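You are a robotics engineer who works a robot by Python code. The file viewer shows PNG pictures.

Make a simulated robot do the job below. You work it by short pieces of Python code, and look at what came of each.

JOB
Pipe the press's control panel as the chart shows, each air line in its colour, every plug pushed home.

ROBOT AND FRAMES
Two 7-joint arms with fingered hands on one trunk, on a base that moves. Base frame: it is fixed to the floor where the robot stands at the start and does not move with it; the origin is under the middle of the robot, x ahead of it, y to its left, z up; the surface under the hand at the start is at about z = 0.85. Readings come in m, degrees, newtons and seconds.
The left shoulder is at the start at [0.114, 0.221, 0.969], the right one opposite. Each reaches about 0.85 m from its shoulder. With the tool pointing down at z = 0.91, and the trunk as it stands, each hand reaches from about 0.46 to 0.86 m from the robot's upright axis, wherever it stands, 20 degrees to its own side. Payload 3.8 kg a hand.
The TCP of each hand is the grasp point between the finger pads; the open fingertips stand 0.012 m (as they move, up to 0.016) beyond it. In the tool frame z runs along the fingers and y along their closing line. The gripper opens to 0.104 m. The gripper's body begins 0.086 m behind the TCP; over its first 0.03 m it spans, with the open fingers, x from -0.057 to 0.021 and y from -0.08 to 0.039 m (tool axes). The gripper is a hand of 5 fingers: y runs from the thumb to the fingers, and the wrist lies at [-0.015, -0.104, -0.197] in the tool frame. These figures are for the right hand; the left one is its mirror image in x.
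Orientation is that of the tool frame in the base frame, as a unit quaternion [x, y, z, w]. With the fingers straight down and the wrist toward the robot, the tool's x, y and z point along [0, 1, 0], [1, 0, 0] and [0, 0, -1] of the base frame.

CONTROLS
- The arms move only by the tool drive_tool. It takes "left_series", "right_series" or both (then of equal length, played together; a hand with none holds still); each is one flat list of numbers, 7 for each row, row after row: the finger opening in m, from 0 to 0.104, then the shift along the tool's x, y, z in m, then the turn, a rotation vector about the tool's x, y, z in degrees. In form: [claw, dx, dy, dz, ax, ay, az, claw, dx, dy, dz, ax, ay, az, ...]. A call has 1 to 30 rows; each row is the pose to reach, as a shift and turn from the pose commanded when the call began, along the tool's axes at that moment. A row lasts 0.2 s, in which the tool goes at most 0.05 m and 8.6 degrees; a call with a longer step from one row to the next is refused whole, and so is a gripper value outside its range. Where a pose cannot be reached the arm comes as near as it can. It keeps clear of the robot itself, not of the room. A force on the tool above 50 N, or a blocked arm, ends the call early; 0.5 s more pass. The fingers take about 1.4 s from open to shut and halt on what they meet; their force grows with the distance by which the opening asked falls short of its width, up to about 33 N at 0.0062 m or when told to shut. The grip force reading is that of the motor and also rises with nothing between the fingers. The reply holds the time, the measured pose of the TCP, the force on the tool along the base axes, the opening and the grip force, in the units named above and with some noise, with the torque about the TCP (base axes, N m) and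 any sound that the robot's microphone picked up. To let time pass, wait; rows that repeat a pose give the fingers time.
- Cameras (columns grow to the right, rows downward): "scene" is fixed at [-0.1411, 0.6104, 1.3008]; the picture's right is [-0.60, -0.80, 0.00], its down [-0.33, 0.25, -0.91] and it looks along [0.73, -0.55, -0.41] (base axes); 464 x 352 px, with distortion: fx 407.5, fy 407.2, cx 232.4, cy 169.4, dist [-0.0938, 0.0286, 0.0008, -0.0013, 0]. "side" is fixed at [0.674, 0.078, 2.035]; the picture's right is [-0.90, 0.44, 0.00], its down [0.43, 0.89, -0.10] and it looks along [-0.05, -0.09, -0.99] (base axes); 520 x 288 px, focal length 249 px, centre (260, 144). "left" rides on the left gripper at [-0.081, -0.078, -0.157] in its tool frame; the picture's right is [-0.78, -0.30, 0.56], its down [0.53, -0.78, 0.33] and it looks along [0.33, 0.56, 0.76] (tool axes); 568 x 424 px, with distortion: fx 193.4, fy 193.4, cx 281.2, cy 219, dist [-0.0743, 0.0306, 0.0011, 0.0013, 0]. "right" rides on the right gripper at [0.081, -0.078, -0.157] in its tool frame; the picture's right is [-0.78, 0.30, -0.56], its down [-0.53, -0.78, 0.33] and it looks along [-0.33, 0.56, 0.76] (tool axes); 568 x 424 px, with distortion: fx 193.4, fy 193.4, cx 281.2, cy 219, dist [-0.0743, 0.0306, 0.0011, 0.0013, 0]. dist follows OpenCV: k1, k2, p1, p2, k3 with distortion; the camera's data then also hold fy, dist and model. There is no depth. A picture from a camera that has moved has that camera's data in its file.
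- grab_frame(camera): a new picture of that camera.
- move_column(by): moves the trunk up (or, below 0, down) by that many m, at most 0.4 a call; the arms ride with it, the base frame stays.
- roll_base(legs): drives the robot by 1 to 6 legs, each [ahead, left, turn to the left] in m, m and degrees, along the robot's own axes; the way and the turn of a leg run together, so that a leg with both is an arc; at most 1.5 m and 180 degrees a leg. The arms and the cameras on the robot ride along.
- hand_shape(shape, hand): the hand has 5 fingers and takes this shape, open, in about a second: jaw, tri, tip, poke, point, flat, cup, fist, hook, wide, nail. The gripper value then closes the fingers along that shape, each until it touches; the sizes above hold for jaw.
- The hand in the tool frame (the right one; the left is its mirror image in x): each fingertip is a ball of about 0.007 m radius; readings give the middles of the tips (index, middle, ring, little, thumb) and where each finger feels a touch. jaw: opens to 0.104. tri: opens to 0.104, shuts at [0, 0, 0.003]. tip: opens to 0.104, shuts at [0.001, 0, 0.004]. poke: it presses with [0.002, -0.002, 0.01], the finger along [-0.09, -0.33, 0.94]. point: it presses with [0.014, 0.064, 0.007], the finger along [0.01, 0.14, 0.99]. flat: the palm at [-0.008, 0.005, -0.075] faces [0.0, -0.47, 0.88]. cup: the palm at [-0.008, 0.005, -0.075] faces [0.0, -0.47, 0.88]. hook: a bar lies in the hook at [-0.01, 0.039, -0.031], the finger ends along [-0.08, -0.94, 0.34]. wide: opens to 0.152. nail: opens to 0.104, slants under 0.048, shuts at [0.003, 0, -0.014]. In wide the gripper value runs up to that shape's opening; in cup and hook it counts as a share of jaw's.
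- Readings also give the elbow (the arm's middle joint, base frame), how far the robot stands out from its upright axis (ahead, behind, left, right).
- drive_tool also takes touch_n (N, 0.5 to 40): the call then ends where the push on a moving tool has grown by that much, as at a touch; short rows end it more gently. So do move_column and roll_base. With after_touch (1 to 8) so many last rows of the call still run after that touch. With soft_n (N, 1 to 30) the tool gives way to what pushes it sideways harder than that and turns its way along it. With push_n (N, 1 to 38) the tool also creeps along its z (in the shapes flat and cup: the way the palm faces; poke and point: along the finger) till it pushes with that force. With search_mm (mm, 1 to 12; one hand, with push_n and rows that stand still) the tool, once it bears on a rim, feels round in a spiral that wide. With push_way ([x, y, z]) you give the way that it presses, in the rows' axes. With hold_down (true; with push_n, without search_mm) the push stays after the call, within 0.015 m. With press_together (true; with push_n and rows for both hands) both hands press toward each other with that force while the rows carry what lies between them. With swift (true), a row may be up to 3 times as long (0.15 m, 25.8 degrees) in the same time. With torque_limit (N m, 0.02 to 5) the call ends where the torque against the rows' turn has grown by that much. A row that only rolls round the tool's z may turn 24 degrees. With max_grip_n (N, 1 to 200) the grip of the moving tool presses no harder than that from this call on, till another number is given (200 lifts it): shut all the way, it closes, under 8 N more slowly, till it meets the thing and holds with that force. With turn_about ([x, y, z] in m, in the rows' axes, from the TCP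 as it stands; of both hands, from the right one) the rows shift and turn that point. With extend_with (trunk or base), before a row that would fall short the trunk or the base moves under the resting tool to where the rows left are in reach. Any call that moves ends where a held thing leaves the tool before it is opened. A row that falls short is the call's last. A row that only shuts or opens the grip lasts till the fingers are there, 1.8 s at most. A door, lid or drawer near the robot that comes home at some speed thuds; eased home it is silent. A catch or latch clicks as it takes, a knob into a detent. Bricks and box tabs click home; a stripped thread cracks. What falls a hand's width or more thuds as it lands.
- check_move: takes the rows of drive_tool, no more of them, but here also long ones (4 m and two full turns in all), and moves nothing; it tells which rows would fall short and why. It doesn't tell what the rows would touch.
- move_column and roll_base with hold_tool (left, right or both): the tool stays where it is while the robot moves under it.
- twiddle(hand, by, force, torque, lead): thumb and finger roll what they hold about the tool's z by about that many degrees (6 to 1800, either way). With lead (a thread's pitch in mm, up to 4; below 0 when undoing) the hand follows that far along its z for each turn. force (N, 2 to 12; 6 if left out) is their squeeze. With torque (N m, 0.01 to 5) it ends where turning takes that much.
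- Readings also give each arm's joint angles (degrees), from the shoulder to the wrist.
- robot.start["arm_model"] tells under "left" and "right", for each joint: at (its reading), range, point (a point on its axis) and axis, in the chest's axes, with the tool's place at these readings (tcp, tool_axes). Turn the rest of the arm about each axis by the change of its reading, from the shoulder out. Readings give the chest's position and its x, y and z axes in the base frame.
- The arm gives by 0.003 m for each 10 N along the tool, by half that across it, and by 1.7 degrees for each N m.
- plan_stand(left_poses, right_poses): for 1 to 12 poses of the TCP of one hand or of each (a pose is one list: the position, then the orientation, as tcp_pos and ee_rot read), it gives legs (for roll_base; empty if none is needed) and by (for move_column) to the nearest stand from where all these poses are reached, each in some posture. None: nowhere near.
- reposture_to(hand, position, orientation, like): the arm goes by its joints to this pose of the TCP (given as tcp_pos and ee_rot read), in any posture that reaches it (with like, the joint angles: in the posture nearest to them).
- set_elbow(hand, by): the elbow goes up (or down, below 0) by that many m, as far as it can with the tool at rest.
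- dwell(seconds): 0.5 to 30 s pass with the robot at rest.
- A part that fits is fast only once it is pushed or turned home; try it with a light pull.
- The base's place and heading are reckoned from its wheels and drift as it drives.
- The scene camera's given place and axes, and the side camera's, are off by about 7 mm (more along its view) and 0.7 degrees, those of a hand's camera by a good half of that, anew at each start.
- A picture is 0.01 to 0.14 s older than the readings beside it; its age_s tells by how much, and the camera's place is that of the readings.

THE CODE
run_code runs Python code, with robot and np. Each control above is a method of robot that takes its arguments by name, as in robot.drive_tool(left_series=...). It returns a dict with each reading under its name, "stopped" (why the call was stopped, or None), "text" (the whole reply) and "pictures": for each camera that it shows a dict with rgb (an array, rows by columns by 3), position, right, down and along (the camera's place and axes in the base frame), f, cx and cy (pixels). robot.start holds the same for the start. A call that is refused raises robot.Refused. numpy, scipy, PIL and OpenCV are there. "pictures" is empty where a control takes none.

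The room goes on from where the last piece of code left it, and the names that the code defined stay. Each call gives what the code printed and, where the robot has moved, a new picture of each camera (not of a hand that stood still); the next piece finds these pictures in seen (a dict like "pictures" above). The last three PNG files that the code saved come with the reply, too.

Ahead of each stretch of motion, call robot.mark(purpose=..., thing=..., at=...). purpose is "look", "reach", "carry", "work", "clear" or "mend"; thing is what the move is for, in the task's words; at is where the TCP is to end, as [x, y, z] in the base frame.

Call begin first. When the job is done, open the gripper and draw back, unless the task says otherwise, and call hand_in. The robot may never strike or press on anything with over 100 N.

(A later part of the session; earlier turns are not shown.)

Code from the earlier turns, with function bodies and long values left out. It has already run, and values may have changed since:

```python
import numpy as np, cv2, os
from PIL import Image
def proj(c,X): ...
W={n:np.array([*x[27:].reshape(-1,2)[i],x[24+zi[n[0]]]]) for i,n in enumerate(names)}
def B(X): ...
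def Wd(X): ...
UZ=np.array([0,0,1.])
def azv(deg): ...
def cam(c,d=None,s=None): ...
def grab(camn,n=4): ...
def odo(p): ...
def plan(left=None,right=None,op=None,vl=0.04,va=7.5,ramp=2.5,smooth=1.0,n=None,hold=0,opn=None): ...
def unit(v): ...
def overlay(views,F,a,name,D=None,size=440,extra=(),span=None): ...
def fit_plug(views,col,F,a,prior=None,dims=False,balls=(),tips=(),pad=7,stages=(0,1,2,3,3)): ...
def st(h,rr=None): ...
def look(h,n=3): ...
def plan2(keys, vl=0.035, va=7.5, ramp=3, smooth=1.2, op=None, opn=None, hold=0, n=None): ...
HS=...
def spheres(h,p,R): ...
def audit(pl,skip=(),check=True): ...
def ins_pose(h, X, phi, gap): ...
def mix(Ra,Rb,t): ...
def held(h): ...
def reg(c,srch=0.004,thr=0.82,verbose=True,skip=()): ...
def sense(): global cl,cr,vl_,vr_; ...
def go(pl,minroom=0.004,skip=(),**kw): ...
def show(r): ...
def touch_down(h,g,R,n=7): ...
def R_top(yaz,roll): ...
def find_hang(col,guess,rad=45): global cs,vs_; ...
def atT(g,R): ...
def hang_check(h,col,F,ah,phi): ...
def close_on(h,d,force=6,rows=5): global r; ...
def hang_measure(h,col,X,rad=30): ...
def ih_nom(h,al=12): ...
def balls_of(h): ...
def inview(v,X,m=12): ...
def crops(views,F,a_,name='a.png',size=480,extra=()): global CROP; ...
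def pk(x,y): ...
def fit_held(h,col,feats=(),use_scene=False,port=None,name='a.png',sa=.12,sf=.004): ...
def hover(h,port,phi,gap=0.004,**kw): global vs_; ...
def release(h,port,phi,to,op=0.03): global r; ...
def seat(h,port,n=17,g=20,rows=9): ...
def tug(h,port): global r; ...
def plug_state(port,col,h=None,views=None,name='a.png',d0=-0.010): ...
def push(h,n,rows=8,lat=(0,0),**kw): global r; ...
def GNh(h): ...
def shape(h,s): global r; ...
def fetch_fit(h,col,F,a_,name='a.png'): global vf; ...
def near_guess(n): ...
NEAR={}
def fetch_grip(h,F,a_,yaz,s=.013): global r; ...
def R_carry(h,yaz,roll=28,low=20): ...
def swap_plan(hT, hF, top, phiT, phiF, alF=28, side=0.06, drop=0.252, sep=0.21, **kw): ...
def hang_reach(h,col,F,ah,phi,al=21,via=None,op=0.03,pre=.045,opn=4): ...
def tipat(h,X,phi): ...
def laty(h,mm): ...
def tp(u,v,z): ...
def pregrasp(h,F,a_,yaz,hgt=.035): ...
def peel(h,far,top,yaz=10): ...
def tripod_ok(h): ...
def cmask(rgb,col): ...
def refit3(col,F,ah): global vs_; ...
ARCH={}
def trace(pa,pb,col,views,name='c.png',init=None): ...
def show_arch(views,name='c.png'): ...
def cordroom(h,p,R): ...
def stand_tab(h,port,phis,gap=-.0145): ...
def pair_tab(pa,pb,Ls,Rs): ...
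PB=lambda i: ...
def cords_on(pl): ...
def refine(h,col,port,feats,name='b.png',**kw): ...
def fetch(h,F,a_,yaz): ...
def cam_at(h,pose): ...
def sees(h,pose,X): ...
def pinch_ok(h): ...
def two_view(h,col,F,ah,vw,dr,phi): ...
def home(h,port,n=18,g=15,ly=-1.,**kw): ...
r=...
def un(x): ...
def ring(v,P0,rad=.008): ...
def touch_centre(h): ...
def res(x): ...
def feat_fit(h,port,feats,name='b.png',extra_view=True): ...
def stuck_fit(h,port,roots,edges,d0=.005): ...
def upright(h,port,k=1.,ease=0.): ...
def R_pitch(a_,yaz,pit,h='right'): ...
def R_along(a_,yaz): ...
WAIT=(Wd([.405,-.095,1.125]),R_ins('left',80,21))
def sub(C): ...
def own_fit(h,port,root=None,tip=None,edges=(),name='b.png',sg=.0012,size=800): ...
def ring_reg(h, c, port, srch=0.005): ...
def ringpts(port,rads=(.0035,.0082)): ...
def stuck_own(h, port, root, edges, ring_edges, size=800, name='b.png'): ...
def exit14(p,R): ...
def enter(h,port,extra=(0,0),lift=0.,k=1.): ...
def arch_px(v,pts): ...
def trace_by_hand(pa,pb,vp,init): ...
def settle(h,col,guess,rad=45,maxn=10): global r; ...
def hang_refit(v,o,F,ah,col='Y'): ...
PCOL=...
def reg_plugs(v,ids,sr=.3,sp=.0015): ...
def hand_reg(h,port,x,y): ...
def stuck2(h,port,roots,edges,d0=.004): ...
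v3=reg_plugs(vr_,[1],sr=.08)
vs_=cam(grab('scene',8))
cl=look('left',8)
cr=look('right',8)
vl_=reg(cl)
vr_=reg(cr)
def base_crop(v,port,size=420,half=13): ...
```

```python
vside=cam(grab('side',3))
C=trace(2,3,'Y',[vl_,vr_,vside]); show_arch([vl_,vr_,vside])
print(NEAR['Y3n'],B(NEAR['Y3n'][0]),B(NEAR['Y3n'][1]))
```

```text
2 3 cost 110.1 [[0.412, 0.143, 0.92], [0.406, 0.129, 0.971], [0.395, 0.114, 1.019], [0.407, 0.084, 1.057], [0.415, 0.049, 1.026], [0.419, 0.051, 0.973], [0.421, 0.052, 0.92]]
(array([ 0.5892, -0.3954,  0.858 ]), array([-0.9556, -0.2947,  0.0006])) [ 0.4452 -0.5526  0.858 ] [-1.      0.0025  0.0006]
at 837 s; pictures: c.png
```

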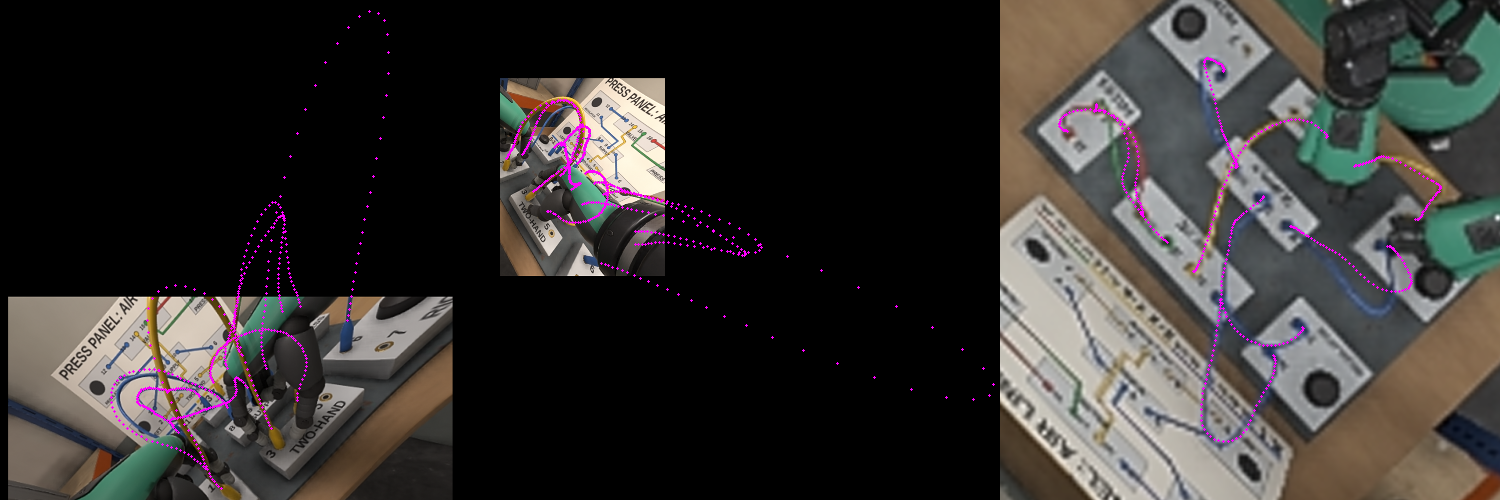

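```python
F,a_=NEAR['Y3n']; to=pregrasp('right',F,a_,-90,hgt=.06)
pL,RL=st('left'); pR,RR=st('right')
wl=[(pL+Wd([-.004,.008,.012]),RL),(pL+Wd([-.008,.035,.05]),RL),(Wd([.39,.20,1.05]),mix(RL,WAIT[1],.25)),(Wd([.395,.12,1.145]),mix(RL,WAIT[1],.55)),WAIT]
wr=[(pR+UZ*.02+azv(-55)*.004,RR),(pR+UZ*.06+azv(-90)*.018,RR),(Wd([.395,-.05,1.0]),mix(RR,to[1],.1)),(Wd([.39,-.24,1.0]),mix(RR,to[1],.4)),(Wd([.44,-.48,.97]),mix(RR,to[1],.9)),to]
pl=plan(left=wl,right=wr,vl=.04,smooth=.6,ramp=4,hold=1); audit(pl,skip=(2,3)); 
A23=ARCH.pop((2,3)); cords_on(pl); ARCH[(2,3)]=A23; cords_on(pl)
```

```text
left {'wall': 488, 'rack': 144, 'bench': 56, 'blocks': 22, 'chart': 255, 'knob': 38, 'plugs': 13}
right {'wall': 90, 'rack': 305, 'bench': 53, 'blocks': 22, 'chart': 235, 'knob': 98, 'plugs': 14}
hands [39, 66, 123, 180, 229, 263, 288, 286, 293, 297, 292, 295, 295]
left [13, 11, 11, 15, 19, 22, 26, 32, 33]
right [33, 27, 13, 8, 11, 21, 30, 25, 24]
rows 25 ['every row is in reach']
left cords [5, 17, 36, 61, 83, 104, 130, 141, 147, 143, 116, 106, 105]
right cords [17, 20, 38, 43, 45, 100, 153, 158, 175, 215, 235, 253, 254]
left cords [4, 4, 36, 61, 69, 65, 72, 72, 82, 105, 116, 106, 105]
right cords [0, 4, 38, 43, 45, 100, 153, 158, 175, 215, 235, 253, 254]
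at 837 s; pictures: scene, side
```

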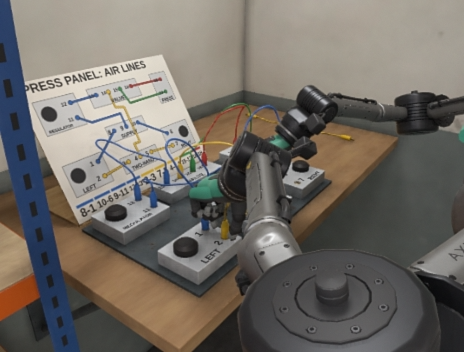

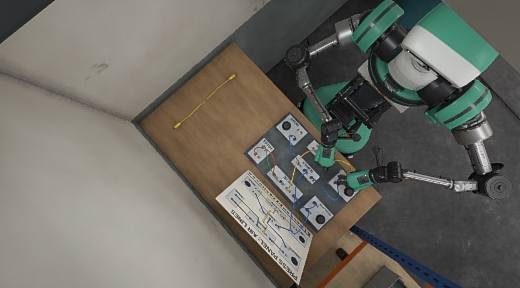

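```python
wr=[(pR+UZ*.02+azv(-55)*.004,RR),(pR+UZ*.06+azv(-90)*.018,RR),(Wd([.405,-.05,1.0]),mix(RR,to[1],.05)),(Wd([.412,-.24,1.0]),mix(RR,to[1],.3)),(Wd([.45,-.48,.97]),mix(RR,to[1],.88)),to]
pl=plan(left=wl,right=wr,vl=.04,smooth=.6,ramp=4,hold=1); cords_on(pl)
robot.mark(purpose='reach',thing='last yellow air line',at=odo(to[0]))
go(pl,skip=(2,3),minroom=0,quiet=True); show(r)
shape('right','nail'); F,a_=fetch_fit('right','Y',F,a_)
vs_=cam(grab('scene',8))
for i in (1,2,3,4): plug_state(i,PCOL[i],d0=-.014,views=[vs_],name='b.png')
```

```text
left cords [4, 4, 33, 57, 69, 65, 70, 72, 76, 95, 114, 109, 105]
right cords [0, 4, 37, 28, 32, 94, 148, 161, 168, 197, 222, 246, 254]
left room {'blocks': 22, 'plugs': 12}
right room {'blocks': 22, 'plugs': 14}
hands 39
t 842.6 
left: B[ 0.4076 -0.0964  1.127 ] F[-0.  -0.1 -0.5] op 0.0241 ff 0.0 q[104, 27, -70, 109, 73, -81, 79] elb[0.27 0.31 1.19]
right: B[ 0.4582 -0.5542  0.9032] F[-0.3 -0.1  0.5] op 0.0256 ff 0.1 q[64, 68, -55, 86, 41, -101, 100] elb[ 0.12 -0.5   1.1 ]
plug [ 0.4451 -0.5538  0.858 ] az 175.4 in tool [-2.5  1.1 60.7]
port 1 face over ring -0.0 mm lean [ 2. -0.]
port 2 face over ring 0.5 mm lean [-0.  -0.7]
port 3 face over ring 0.0 mm lean [ 0.1 -0.1]
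port 4 face over ring -0.1 mm lean [0.1 0.5]
at 848 s; pictures: scene, right, left, side, a.png, b.png
```

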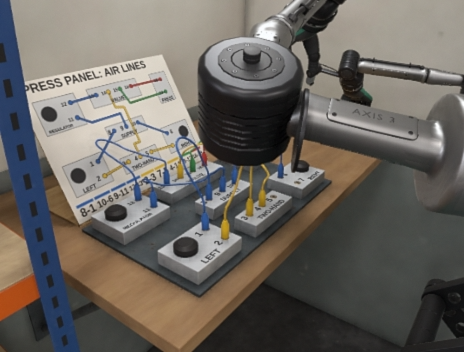

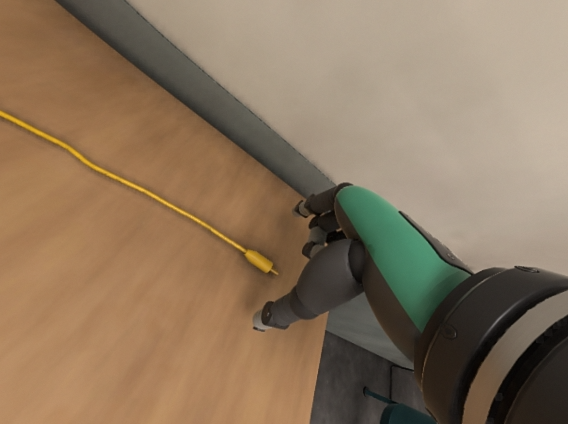

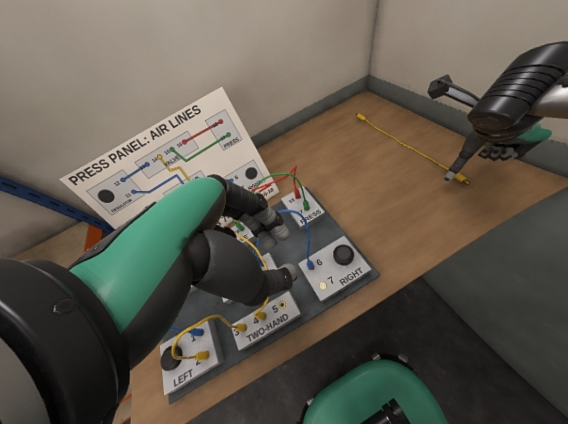

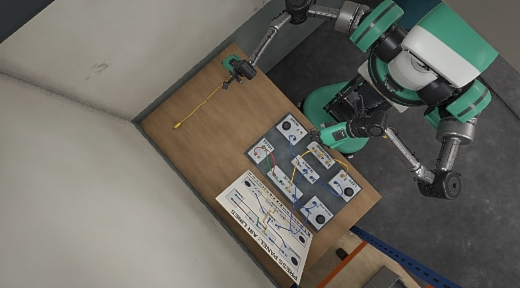

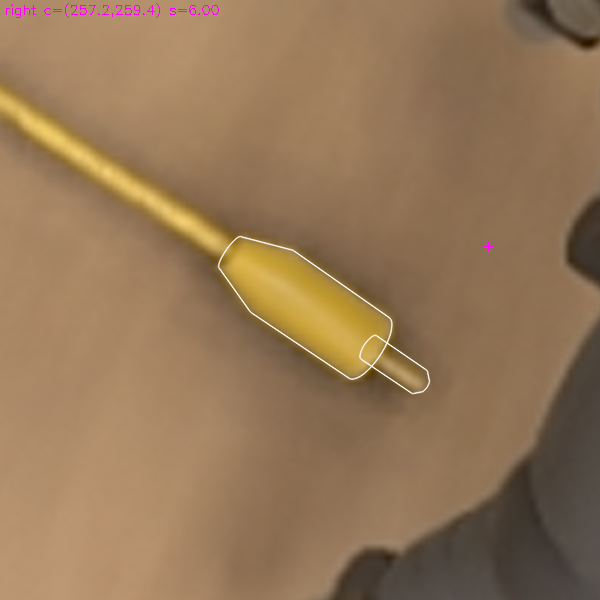

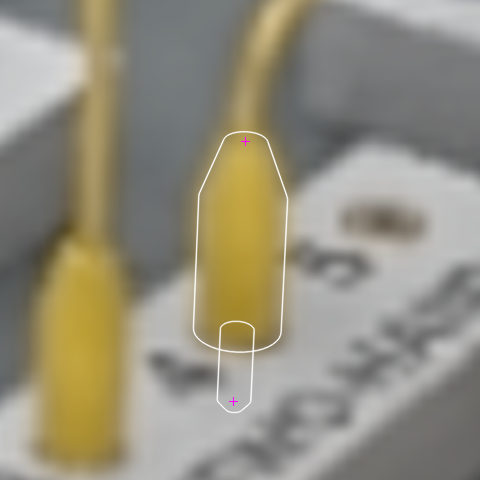

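```python
print(fetch('right',F,a_,-90),pinch_ok('right'))
p,R=st('right'); b=B(p); Rc=R_carry('right',10)
ws=[(Wd([b[0]+.03,b[1]+.005,.98]),mix(R,Rc,.08)),(Wd([b[0]+.09,b[1]+.02,1.12]),mix(R,Rc,.35)),(Wd([b[0]+.12,b[1]+.06,1.26]),mix(R,Rc,.65)),(Wd([b[0]+.07,b[1]+.15,1.36]),mix(R,Rc,.87)),(Wd([.425,-.29,1.40]),Rc)]
pl=plan(right=ws,vl=.028,ramp=6); audit(pl)
```

```text
op 0.0278
touch [-1.6 -0.9  0.5] [ 1.7 -0.3  2. ]
t 857.0 
left: B[ 0.4073 -0.096   1.127 ] F[ 0.1  1.2 -0.1] op 0.0241 ff 0.0 q[104, 27, -70, 109, 73, -81, 79] elb[0.27 0.31 1.19]
right: B[ 0.457  -0.5565  0.8436] F[-0.2 -0.7  3.2] op 0.0098 ff 5.0 q[58, 64, -56, 81, 39, -96, 107] elb[ 0.13 -0.5   1.07] touch [[5.4, 10.0, -11.1], None, None, None, [3.0, -7.9, -13.8]]
t 858.4 
left: B[ 0.4076 -0.0963  1.127 ] F[-0.9  0.1 -0.3] op 0.0241 ff 0.1 q[104, 27, -70, 109, 73, -81, 79] elb[0.27 0.31 1.19]
right: B[ 0.4548 -0.5558  0.8777] F[-0.1 -0.6 -0.3] op 0.0089 ff 5.3 q[61, 66, -54, 83, 40, -100, 105] elb[ 0.13 -0.5   1.08] touch [[3.4, 6.1, -13.2], None, None, None, [1.9, -7.9, -13.7]]
True True
right {'wall': 88, 'rack': 578, 'bench': 28, 'blocks': 244, 'chart': 353, 'knob': 239, 'plugs': 275}
hands [299, 296, 288, 281, 276, 276, 266, 256, 253, 229, 197, 172, 148, 133, 131, 133]
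right [26, 24, 23, 26, 31, 35, 35, 31, 27, 25, 25]
rows 32 ['every row is in reach']
at 859 s; pictures: scene, right, side
```

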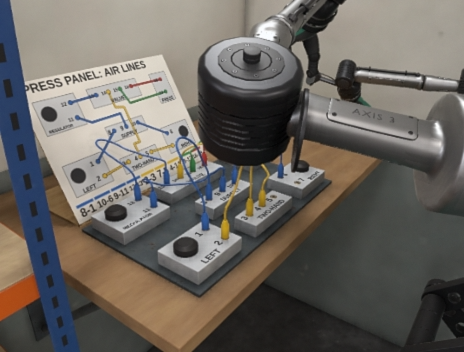

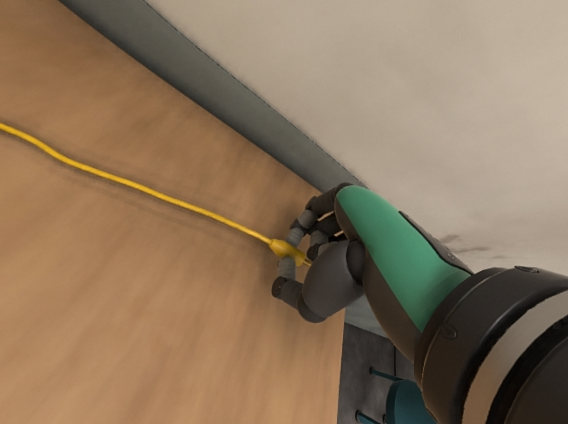

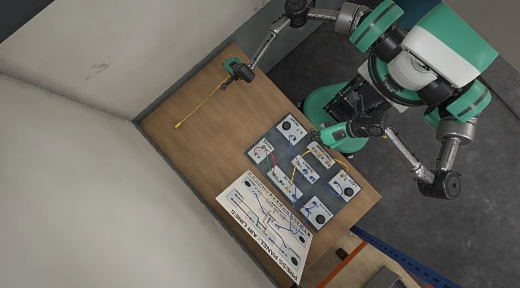

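```python
robot.mark(purpose='carry',thing='last yellow air line',at=odo(ws[-1][0]))
go(pl,minroom=.012); print(pinch_ok('right'))
guess=Wd([.43,-.245,1.05]); F,ah=hang_measure('left','Y',guess,rad=30)
v2=reg_plugs(vr_,[15,16,17],sr=.12)
F,ah=fit_plug([vl_,v2],'Y',F,ah,stages=(1,2,3,3),prior=lambda F_,aa:(aa+UZ)/.2); print(B(F),B(ah)); overlay([vl_,v2],F,ah,'b.png')
```

```text
right room {'bench': 28}
t 866.2 
left: B[ 0.4077 -0.0963  1.1269] F[ 0.7 -0.1 -0.5] op 0.0241 ff 0.0 q[104, 27, -70, 109, 73, -81, 79] elb[0.27 0.31 1.19]
right: B[ 0.4237 -0.2919  1.4018] F[ 0.3  0.1 -1.3] op 0.0087 ff 5.3 q[119, 48, -43, 101, 57, -107, 20] elb[ 0.19 -0.44  1.24] touch [[2.9, 4.9, -12.8], None, None, None, [2.9, -9.1, -13.5]]
right miss [-1.3 -1.9  1.8] 0.27
True
settled after 9 [379.4 198.3] t 876.1
left reg [5, 7] [ 0.8 -1.1  0.1] [ 0.03  0.01 -0.02] rms 0.06
right no ports
blob [ 0.4303 -0.2426  1.0637] score 3.6
face [ 0.4301 -0.2419  1.0497] [ 0.0387 -0.0522 -0.9979]
[[-2.7, -0.7], [-2.1, -0.6], [-1.3, -0.3]]
shift [ 0.6 -1.2 -0.2] [-0.05  0.12 -0.02] rms 0.11
[ 0.4319 -0.2443  1.0462] [ 0.0378 -0.0515 -0.998 ]
at 876 s; pictures: scene, right, side, b.png
```

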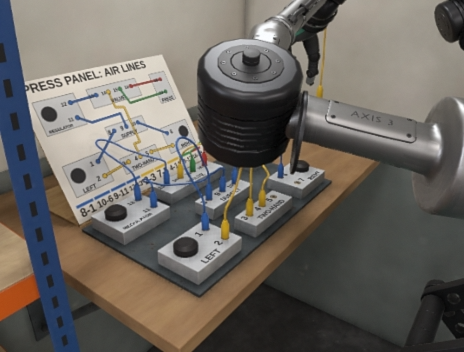

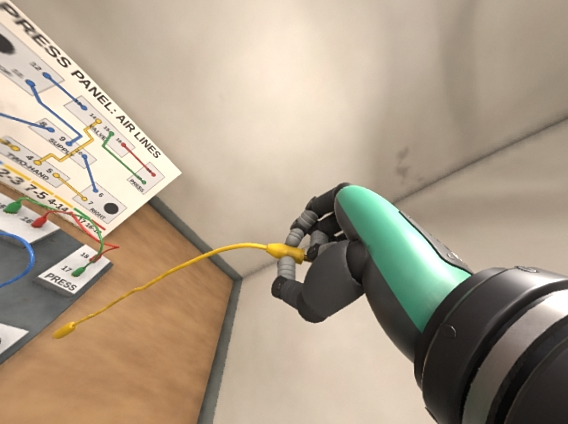

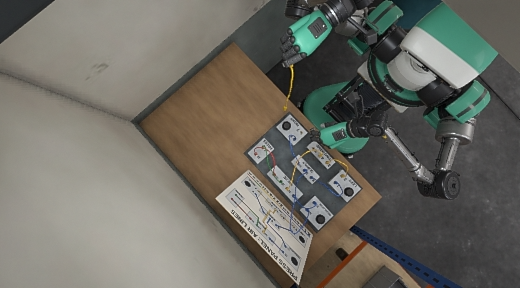

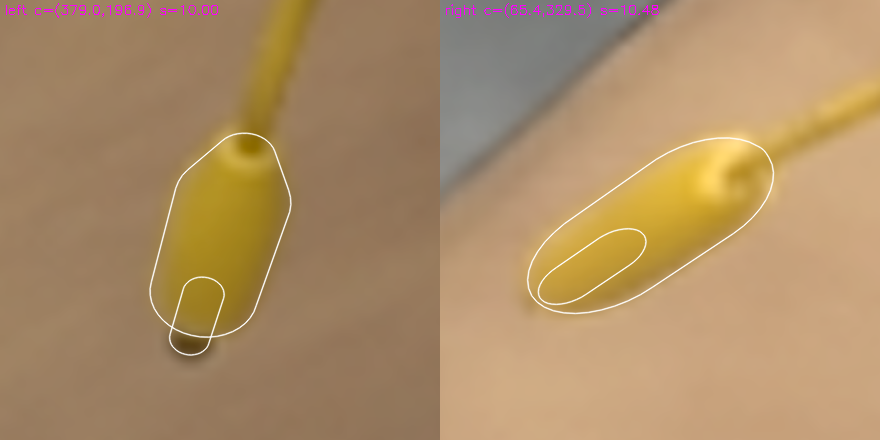

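```python
vs_=cam(grab('scene',4)); F,ah=fit_plug([vl_,v2,vs_],'Y',F,ah,stages=(1,2,3,3),prior=lambda F_,aa:(aa+UZ)/.2); print(B(F),B(ah)); overlay([vl_,v2,vs_],F,ah,'b.png')
ah=unit(ah*.6-UZ*.4); F2,a2,d=hang_reach('left','Y',F,ah,78)
```

```text
[ 0.4314 -0.244   1.0481] [ 0.0416 -0.0513 -0.9978]
t 878.3 
left: B[ 0.4303 -0.2407  1.0704] F[0.6 0.5 1.3] op 0.031 ff 0.1 q[101, 3, -79, 88, 60, -72, 83] elb[0.29 0.19 1.18]
right: B[ 0.4258 -0.2898  1.4013] F[0.2 0.6 0. ] op 0.0082 ff 4.9 q[118, 48, -43, 101, 57, -107, 20] elb[ 0.19 -0.44  1.25] touch [[3.2, 5.2, -13.2], None, None, None, [1.5, -8.0, -14.7]]
left miss [0.1 1.2 2.1] 0.21
left reg [5, 7] [ 1.5 -1.8 -0.7] [ 0.04  0.02 -0.02] rms 0.07
right no ports
plug vs pinch: out 1.4 y 0.3 up -1.3 moved [ 0.5 -2.6 -0. ]
at 878 s; pictures: scene, left, side, b.png, a.png
```

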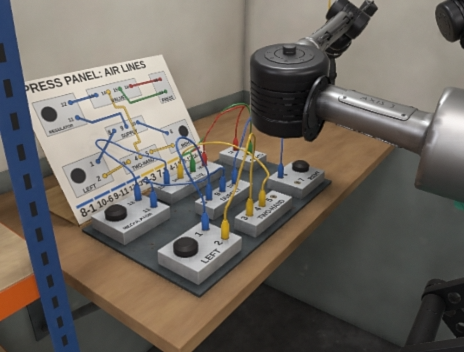

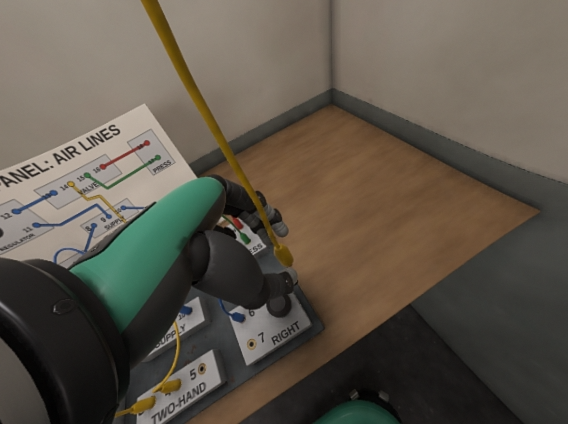

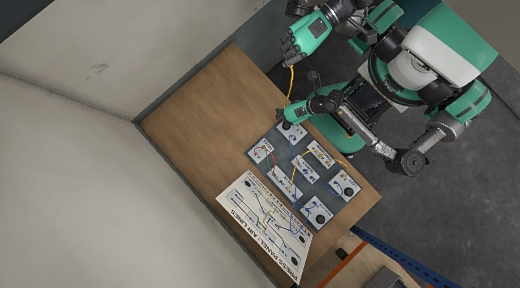

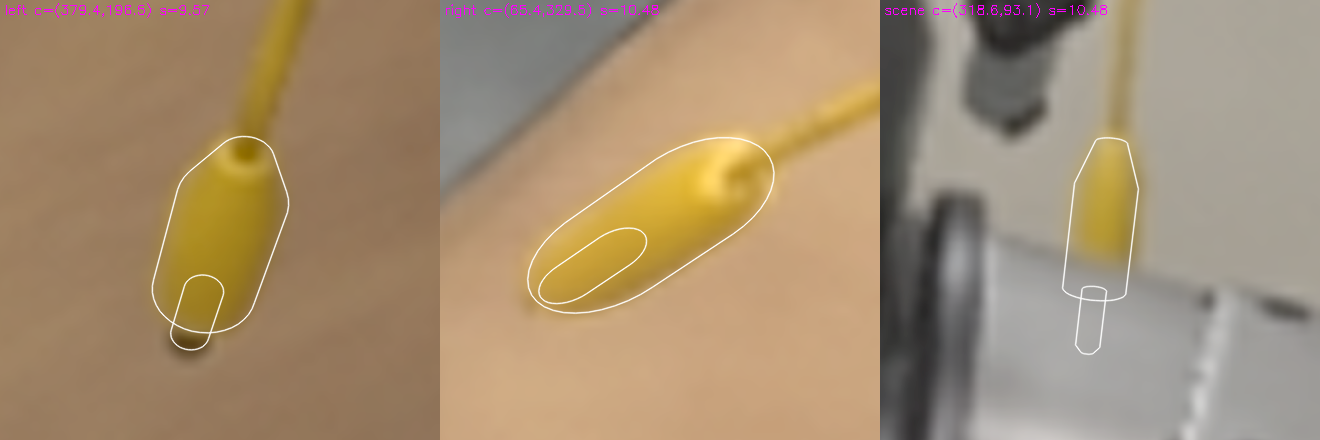

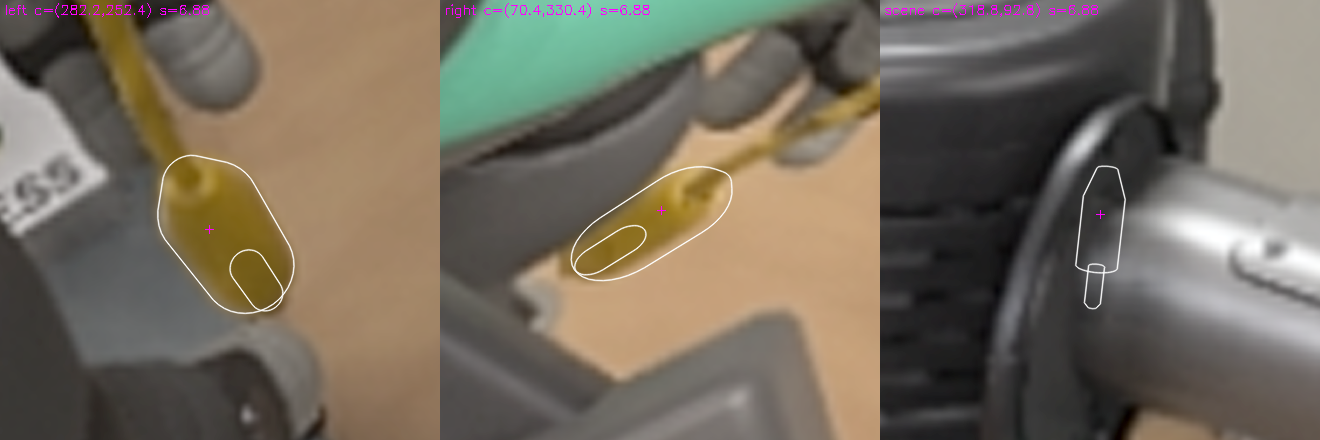

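```python
close_on('left',d+Wd([.0007,0,-.0015])+azv(78)*.0005,rows=6); print(tripod_ok('left'),touch_centre('left')*1e3)
cl=look('left'); ih_nom('left'); crops([cam(cl)],*held('left'),'a.png',size=640)
```

```text
t 881.2 
left: B[ 0.4311 -0.2442  1.0655] F[ 0.7  0.5 -0.7] op 0.0074 ff 4.6 q[101, 3, -79, 88, 60, -71, 83] elb[0.29 0.19 1.17] touch [[-6.4, 6.0, 2.5], [3.0, 5.3, 6.9], None, None, [-1.0, -7.0, 2.7]]
right: B[ 0.4261 -0.29    1.4014] F[ 0.1 -0.3  0.1] op 0.0089 ff 2.6 q[118, 48, -43, 101, 57, -107, 20] elb[ 0.19 -0.45  1.25] touch [[3.0, 4.9, -12.7], None, None, None, [2.4, -8.2, -13.8]]
tips [[-8.4, 10.6, 4.2], [9.3, 7.9, 3.1], [0.4, -13.1, 2.7]]
True [-1.9329  0.3247  4.0333]
at 881 s; pictures: scene, left, side, a.png
```

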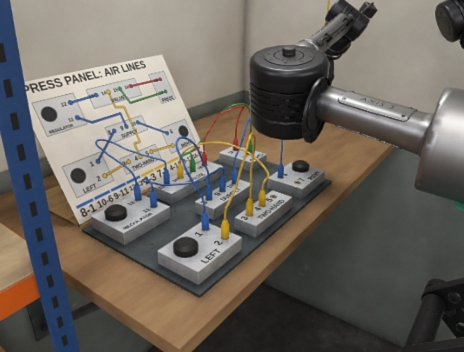

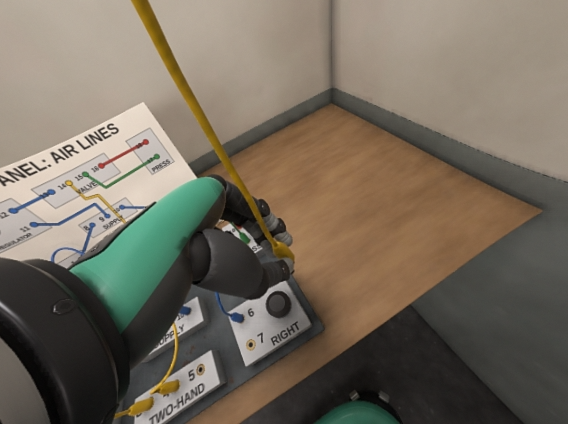

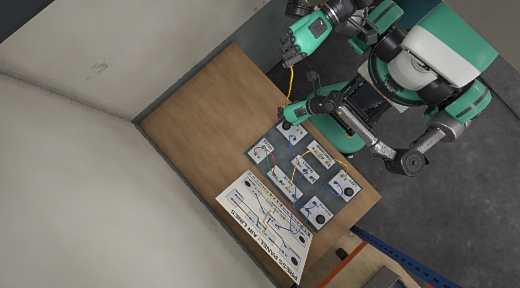

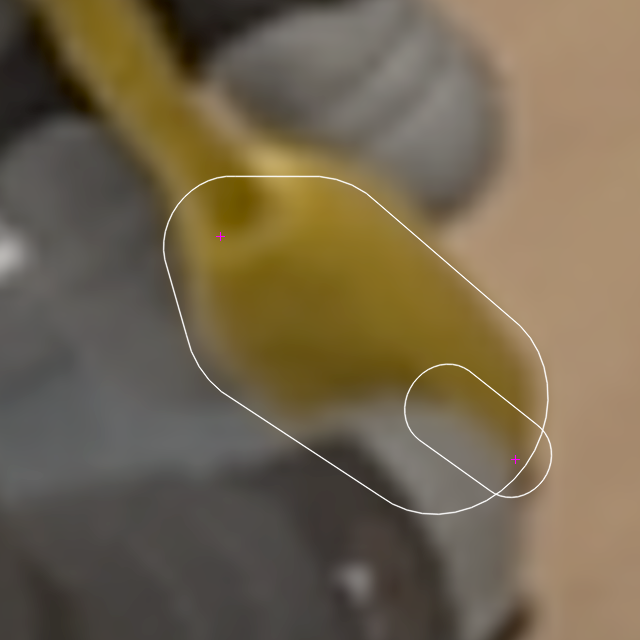

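```python
pl,e=swap_plan('left','right',[.44,-.155,1.345],80,-85,side=.05,drop=.258); cords_on(pl)
robot.mark(purpose='carry',thing='last yellow air line, to regrip its plug upright',at=odo(e))
go(pl,quiet=True); show(r); print(tripod_ok('left'),pinch_ok('right'))
if tripod_ok('left'):
    shape('right','tri'); guess=st('left')[0]+Wd([.005,-.04,-.284])
    F,ah=hang_measure('right','Y',guess,rad=25); F,ah=refit3('Y',F,ah); print(tripod_ok('left'))
```

```text
left cords [65, 76, 104, 133, 169, 206, 244, 280, 291]
right cords [380, 353, 317, 280, 237, 185, 131, 81, 67]
t 885.1 
left: B[ 0.4399 -0.1555  1.3461] F[-0.5  0.4 -0.2] op 0.0072 ff 6.3 q[128, 0, -61, 57, 82, -92, 59] elb[0.24 0.17 1.31] touch [[-7.2, 5.7, 2.8], [3.6, 4.1, 7.8], None, None, [-2.0, -6.7, 3.1]]
right: B[ 0.4316 -0.1992  1.0722] F[ 0.5 -0.6  0.8] op 0.0085 ff 4.0 q[68, 73, -42, 122, 86, -66, 51] elb[ 0.11 -0.51  1.12] touch [[2.2, 5.4, -11.4], None, None, None, [2.1, -8.9, -10.7]]
True False
settled after 4 [285.7 236.1] t 890.6
left reg [7] [ 2.2 -0.8  0.1] [ 0.07 -0.01 -0.01] rms 0.06
right reg [5, 7] [-0.2 -1.  -0.5] [-0.02  0.02 -0.02] rms 0.07
blob [ 0.4477 -0.1967  1.0758] score 0.8
face [ 0.449  -0.1975  1.0598] [ 0.0293 -0.0642 -0.9975]
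face [ 0.4466 -0.1978  1.0653] [ 0.0613 -0.0603 -0.9963]
True
at 897 s; pictures: scene, right, left, side, b.png
```

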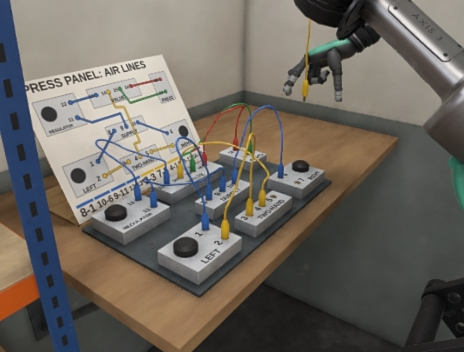

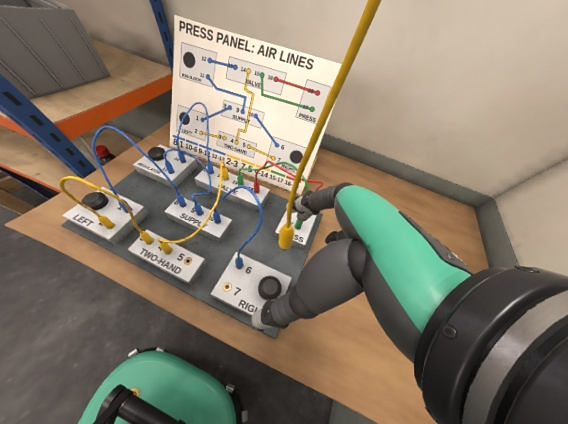

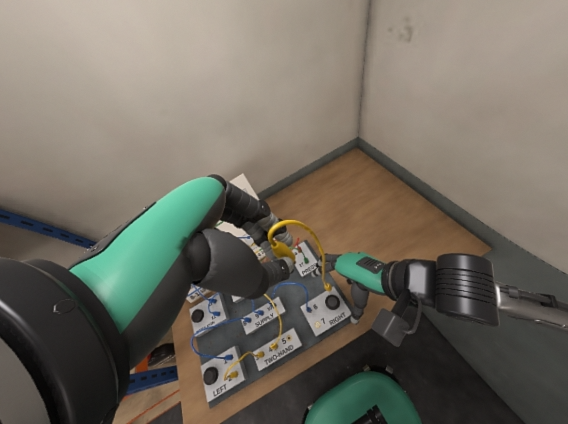

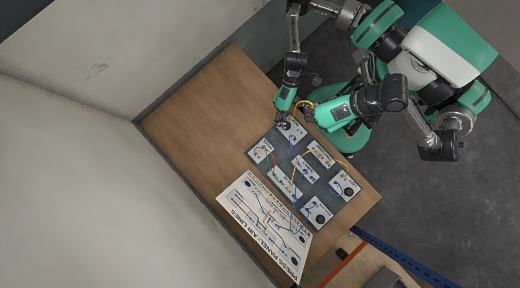

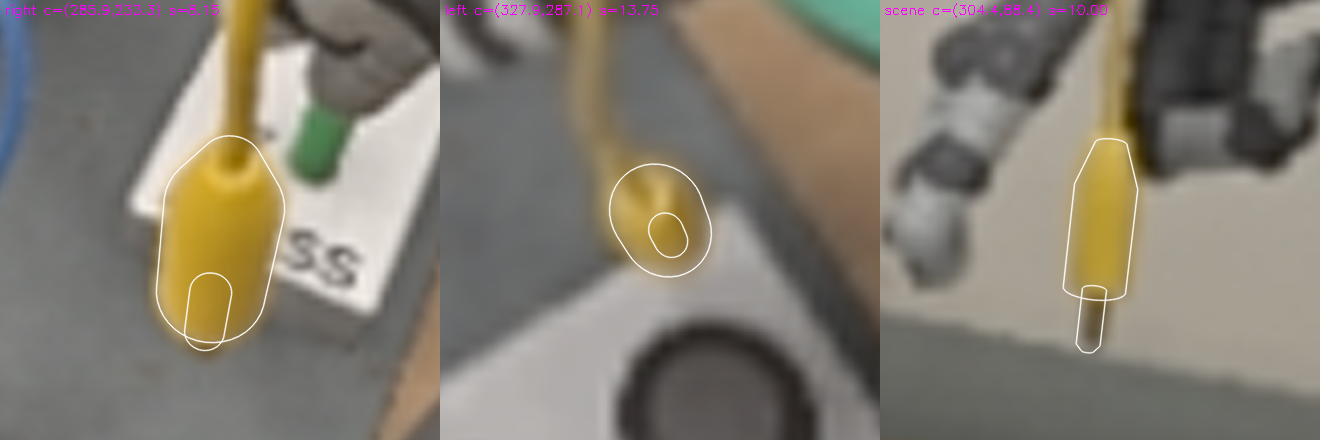

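```python
ah=unit(ah*.6-UZ*.4); F2,a2,d=hang_reach('right','Y',F,ah,-85,pre=.005,opn=5)
```

```text
t 900.8 
left: B[ 0.4422 -0.155   1.3464] F[ 0.3 -0.3 -0.2] op 0.0062 ff 6.5 q[128, 0, -61, 57, 82, -92, 59] elb[0.24 0.17 1.31] touch [[-5.9, 6.1, 2.8], [4.3, 4.4, 5.3], None, None, [-1.3, -6.2, 3.5]]
right: B[ 0.4459 -0.198   1.0854] F[0.5 0.2 0.1] op 0.0289 ff 0.0 q[75, 65, -44, 120, 77, -76, 51] elb[ 0.14 -0.5   1.12]
right miss [ 0.9  0.4 -0.2] 0.48
left reg [7] [ 2.2 -0.7  0.1] [ 0.06 -0.01 -0.  ] rms 0.06
right reg [5, 7] [-0.2 -1.5 -0.2] [-0.01  0.02 -0.02] rms 0.02
plug vs pinch: out -0.2 y -1.8 up 1.1 moved [ 0.   0.2 -0. ]
at 901 s; pictures: scene, right, side, a.png
```

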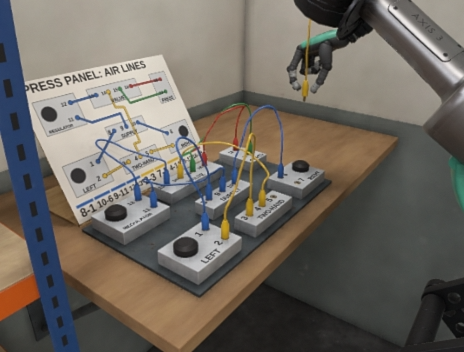

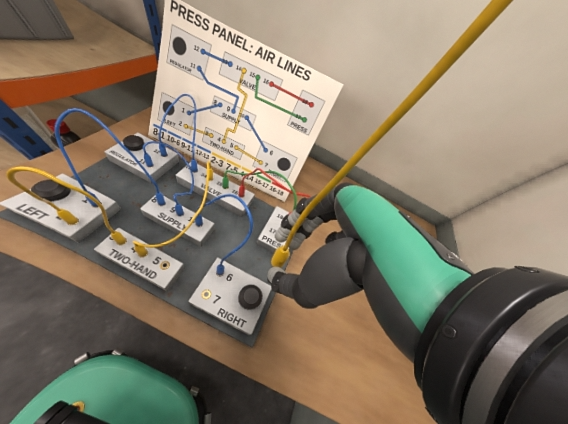

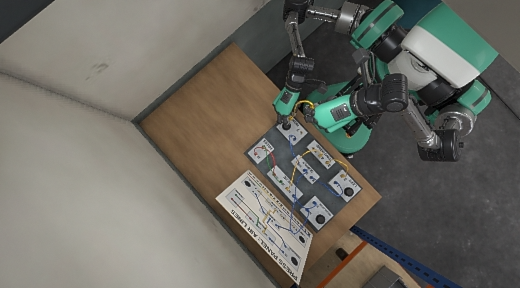

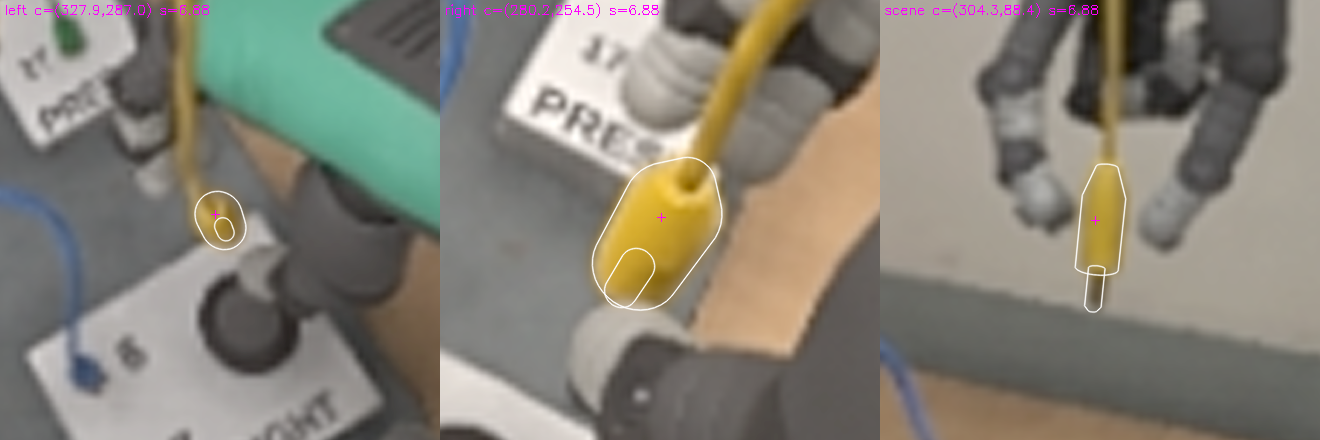

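```python
close_on('right',d-azv(-85)*.001,rows=6); print(tripod_ok('right'),touch_centre('right')*1e3); ih_nom('right')
sense(); vs_=cam(grab('scene',4)); vside=cam(grab('side',3))
C=trace(2,3,'Y',[vl_,vr_,vs_],init=sub(ARCH[(2,3)])); show_arch([vs_,vr_,vside])
stand_tab('left',5,[30,40,50,60,70,80,90,100]); stand_tab('right',7,[-30,-40,-50,-60,-70,-80,-90])
pair_tab(5,7,[40,50,60,70,80],[-40,-50,-60,-70,-80])
```

```text
t 904.1 
left: B[ 0.4423 -0.1549  1.3464] F[0.1 0.2 0.5] op 0.0049 ff 5.9 q[128, 0, -61, 57, 82, -92, 59] elb[0.24 0.17 1.31] touch [[-5.8, 6.0, 2.8], [4.8, 4.6, 6.9], None, None, [-0.4, -7.1, 3.8]]
right: B[ 0.4463 -0.1983  1.0856] F[-0.7  0.1  0.2] op 0.0064 ff 5.0 q[75, 65, -44, 120, 77, -76, 51] elb[ 0.14 -0.5   1.12] touch [[4.4, 4.9, 2.9], [-4.8, 4.8, 5.3], None, None, [0.0, -6.6, 3.1]]
tips [[8.5, 8.1, 4.3], [-9.2, 8.8, 2.8], [0.6, -12.9, 3.0]]
True [-0.1472  0.0591  3.7667]
left reg [7] [ 2.2 -0.7  0.1] [ 0.06 -0.01 -0.  ] rms 0.06
right reg [5, 7] [ 0.1 -0.6 -0.2] [-0.    0.01 -0.02] rms 0.06
2 3 cost 126.3 [[0.412, 0.143, 0.92], [0.406, 0.106, 0.956], [0.402, 0.095, 1.009], [0.409, 0.073, 1.054], [0.425, 0.038, 1.027], [0.42, 0.036, 0.972], [0.421, 0.052, 0.92]]
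left 5 30 {'blocks': 22, 'plugs': 7} cord -34 joint 42 [ 83.  38. -82. 101.  89. -54.   3.]
left 5 40 {'blocks': 22, 'plugs': 10} cord -33 joint 38 [ 85.  40. -85. 106.  80. -51.  19.]
left 5 50 {'blocks': 22, 'plugs': 14} cord -19 joint 33 [ 88.  41. -88. 110.  70. -51.  37.]
left 5 60 {'blocks': 22, 'plugs': 18} cord -4 joint 30 [ 90.  41. -92. 114.  61. -53.  55.]
left 5 70 {'blocks': 22, 'plugs': 15} cord -5 joint 27 [ 93.  39. -95. 116.  54. -57.  71.]
left 5 80 {'blocks': 22, 'plugs': 12} cord -8 joint 26 [ 96.  37. -98. 118.  49. -63.  86.]
left 5 90 {'blocks': 22, 'plugs': 10} cord -5 joint 25 [  98.   34. -100.  118.   47.  -70.   98.]
left 5 100 {'blocks': 22, 'plugs': 10} cord -5 joint 26 [  99.   30. -101.  118.   47.  -78.  109.]
right 7 -30 {'blocks': 22, 'knob': 30, 'plugs': 5} cord -8 joint 36 [ 100.   59. -102.  108.  110.  -47.  -17.]
right 7 -40 {'blocks': 22, 'knob': 34, 'plugs': 3} cord -16 joint 31 [ 104.   61. -107.  113.  101.  -41.   -1.]
right 7 -50 {'blocks': 22, 'knob': 34, 'plugs': 5} cord -9 joint 26 [ 109.   62. -112.  118.   89.  -38.   19.]
right 7 -60 {'blocks': 22, 'knob': 32, 'plugs': 3} cord -2 joint 22 [ 114.   62. -118.  122.   76.  -37.   41.]
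right 7 -70 {'blocks': 22, 'knob': 29, 'plugs': 4} cord -1 joint 18 [ 118.   60. -123.  125.   64.  -40.   62.]
right 7 -80 {'blocks': 22, 'knob': 28, 'plugs': 7} cord 2 joint 15 [ 122.   57. -126.  128.   55.  -45.   81.]
right 7 -90 {'blocks': 22, 'knob': 25, 'plugs': 9} cord 1 joint 13 [ 124.   54. -128.  130.   50.  -51.   97.]
40 [28, 31, 36, 41, 47]
50 [33, 36, 41, 46, 32]
60 [38, 41, 46, 32, 14]
70 [44, 47, 32, 14, -3]
80 [49, 32, 15, -1, -19]
at 904 s; pictures: scene, right, side, c.png
```

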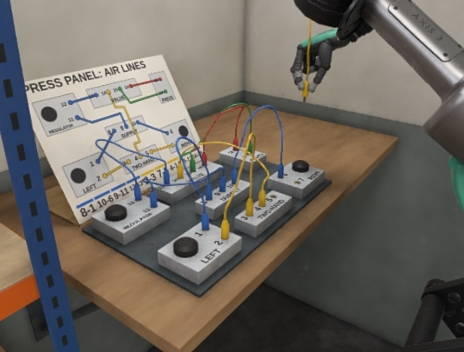

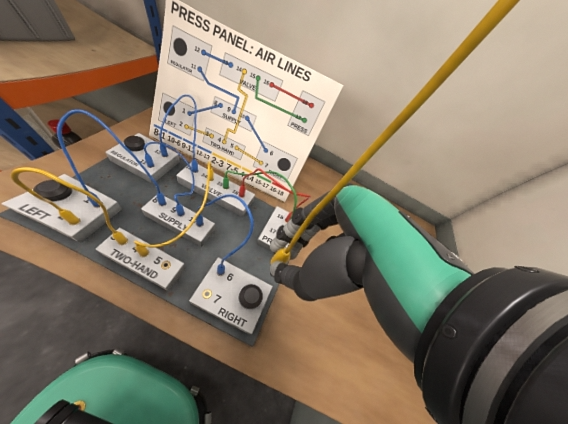

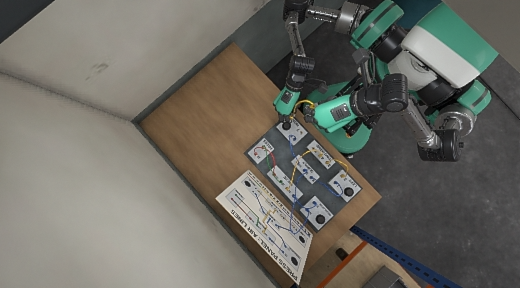

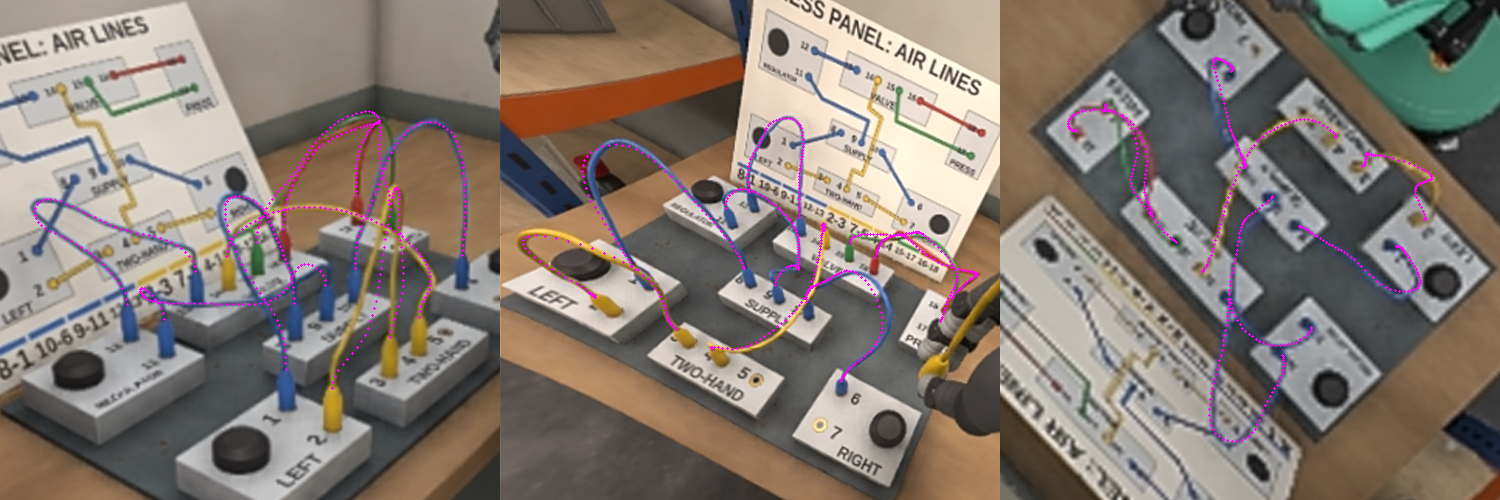

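```python
ARCH[(2,3)]=.5*(ARCH[(2,3)]+A23)
for phi in (55,60,65,70,80):
    for gap in (.02,-.0145):
        p,R=ins_pose('left',W['p5'],phi,gap); X,rad=spheres('left',p,R); o=[]
        for k in ((2,3),(4,14),(10,6)):
            D=np.linalg.norm(X[:,None]-ARCH[k][None],axis=2)-rad[:,None]-.002; i,j=np.unravel_index(D.argmin(),D.shape); o.append((k,int(D.min()*1e3),(HS[i,:3]*1e3).round().tolist(),B(ARCH[k][j]).round(3).tolist()))
        print(phi,gap,o[:2],o[2][1])
keys=[{'left':tipat('left',[.42,-.085,1.24],74),'right':tipat('right',[.415,-.19,1.03],-80)},
{'left':tipat('left',[.385,-.04,1.09],66),'right':tipat('right',[.40,-.155,.975],-70)},
{'left':tipat('left',[.375,-.035,.97],62),'right':tipat('right',PB(7)+[-.006,-.003,.045],-65)},
{'left':tipat('left',PB(5)+[-.03,0,.03],62),'right':tipat('right',PB(7)+[0,0,.025],-65)}]
pl=plan2(keys,vl=.03,ramp=4,hold=1); audit(pl); cords_on(pl)
print(sees('left',keys[-1]['left'],W['p7']+UZ*.02),sees('right',keys[-1]['right'],W['p5']+UZ*.02))
```

```text
55 0.02 [((2, 3), 0, [-15.0, -40.0, -118.0], [0.418, 0.049, 1.041]), ((4, 14), 2, [2.0, 22.0, -10.0], [0.446, -0.038, 0.949])] 50
55 -0.0145 [((2, 3), -13, [-15.0, -68.0, -148.0], [0.417, 0.053, 1.045]), ((4, 14), -3, [-7.0, 8.0, -31.0], [0.432, -0.027, 0.942])] 45
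60 0.02 [((2, 3), 3, [-15.0, -40.0, -118.0], [0.418, 0.049, 1.041]), ((4, 14), 0, [2.0, 22.0, -10.0], [0.446, -0.038, 0.949])] 53
60 -0.0145 [((2, 3), -5, [-15.0, -68.0, -148.0], [0.417, 0.053, 1.045]), ((4, 14), -3, [-7.0, 8.0, -31.0], [0.432, -0.027, 0.942])] 49
65 0.02 [((2, 3), 6, [-33.0, -5.0, -95.0], [0.421, 0.043, 1.021]), ((4, 14), -1, [2.0, 22.0, -10.0], [0.446, -0.038, 0.949])] 54
65 -0.0145 [((2, 3), 0, [-15.0, -40.0, -118.0], [0.421, 0.043, 1.021]), ((4, 14), -4, [-7.0, 8.0, -31.0], [0.432, -0.027, 0.942])] 51
70 0.02 [((2, 3), 3, [-33.0, -5.0, -95.0], [0.421, 0.043, 1.021]), ((4, 14), -2, [2.0, 22.0, -10.0], [0.446, -0.038, 0.949])] 55
70 -0.0145 [((2, 3), 2, [-33.0, -5.0, -95.0], [0.421, 0.043, 0.994]), ((4, 14), -4, [-7.0, 8.0, -31.0], [0.429, -0.023, 0.94])] 53
80 0.02 [((2, 3), 0, [-33.0, -5.0, -95.0], [0.421, 0.043, 1.021]), ((4, 14), -4, [2.0, 22.0, -10.0], [0.442, -0.036, 0.947])] 58
80 -0.0145 [((2, 3), -1, [-33.0, -5.0, -95.0], [0.421, 0.043, 0.994]), ((4, 14), -5, [-7.0, 8.0, -31.0], [0.429, -0.023, 0.94])] 55
left {'wall': 451, 'rack': 312, 'bench': 101, 'blocks': 68, 'chart': 283, 'knob': 138, 'plugs': 49}
right {'wall': 352, 'rack': 484, 'bench': 96, 'blocks': 62, 'chart': 263, 'knob': 65, 'plugs': 31}
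hands [79, 77, 80, 84, 91, 94, 74, 54, 41, 39]
span [262, 251, 234, 212, 186, 160, 132, 108, 94, 92]
left [24, 34, 38, 29, 21, 21, 22]
right [23, 19, 16, 15, 17, 19, 19]
rows 20 ['every row is in reach']
left cords [291, 271, 235, 197, 160, 114, 65, 34, 9, 6]
right cords [68, 67, 66, 58, 47, 35, 25, 13, 4, 2]
(array([329., 196.]), 'el 56 az 142 dist 0.25') (array([224., 201.]), 'el 58 az -141 dist 0.25')
at 904 s; pictures: scene, side
```

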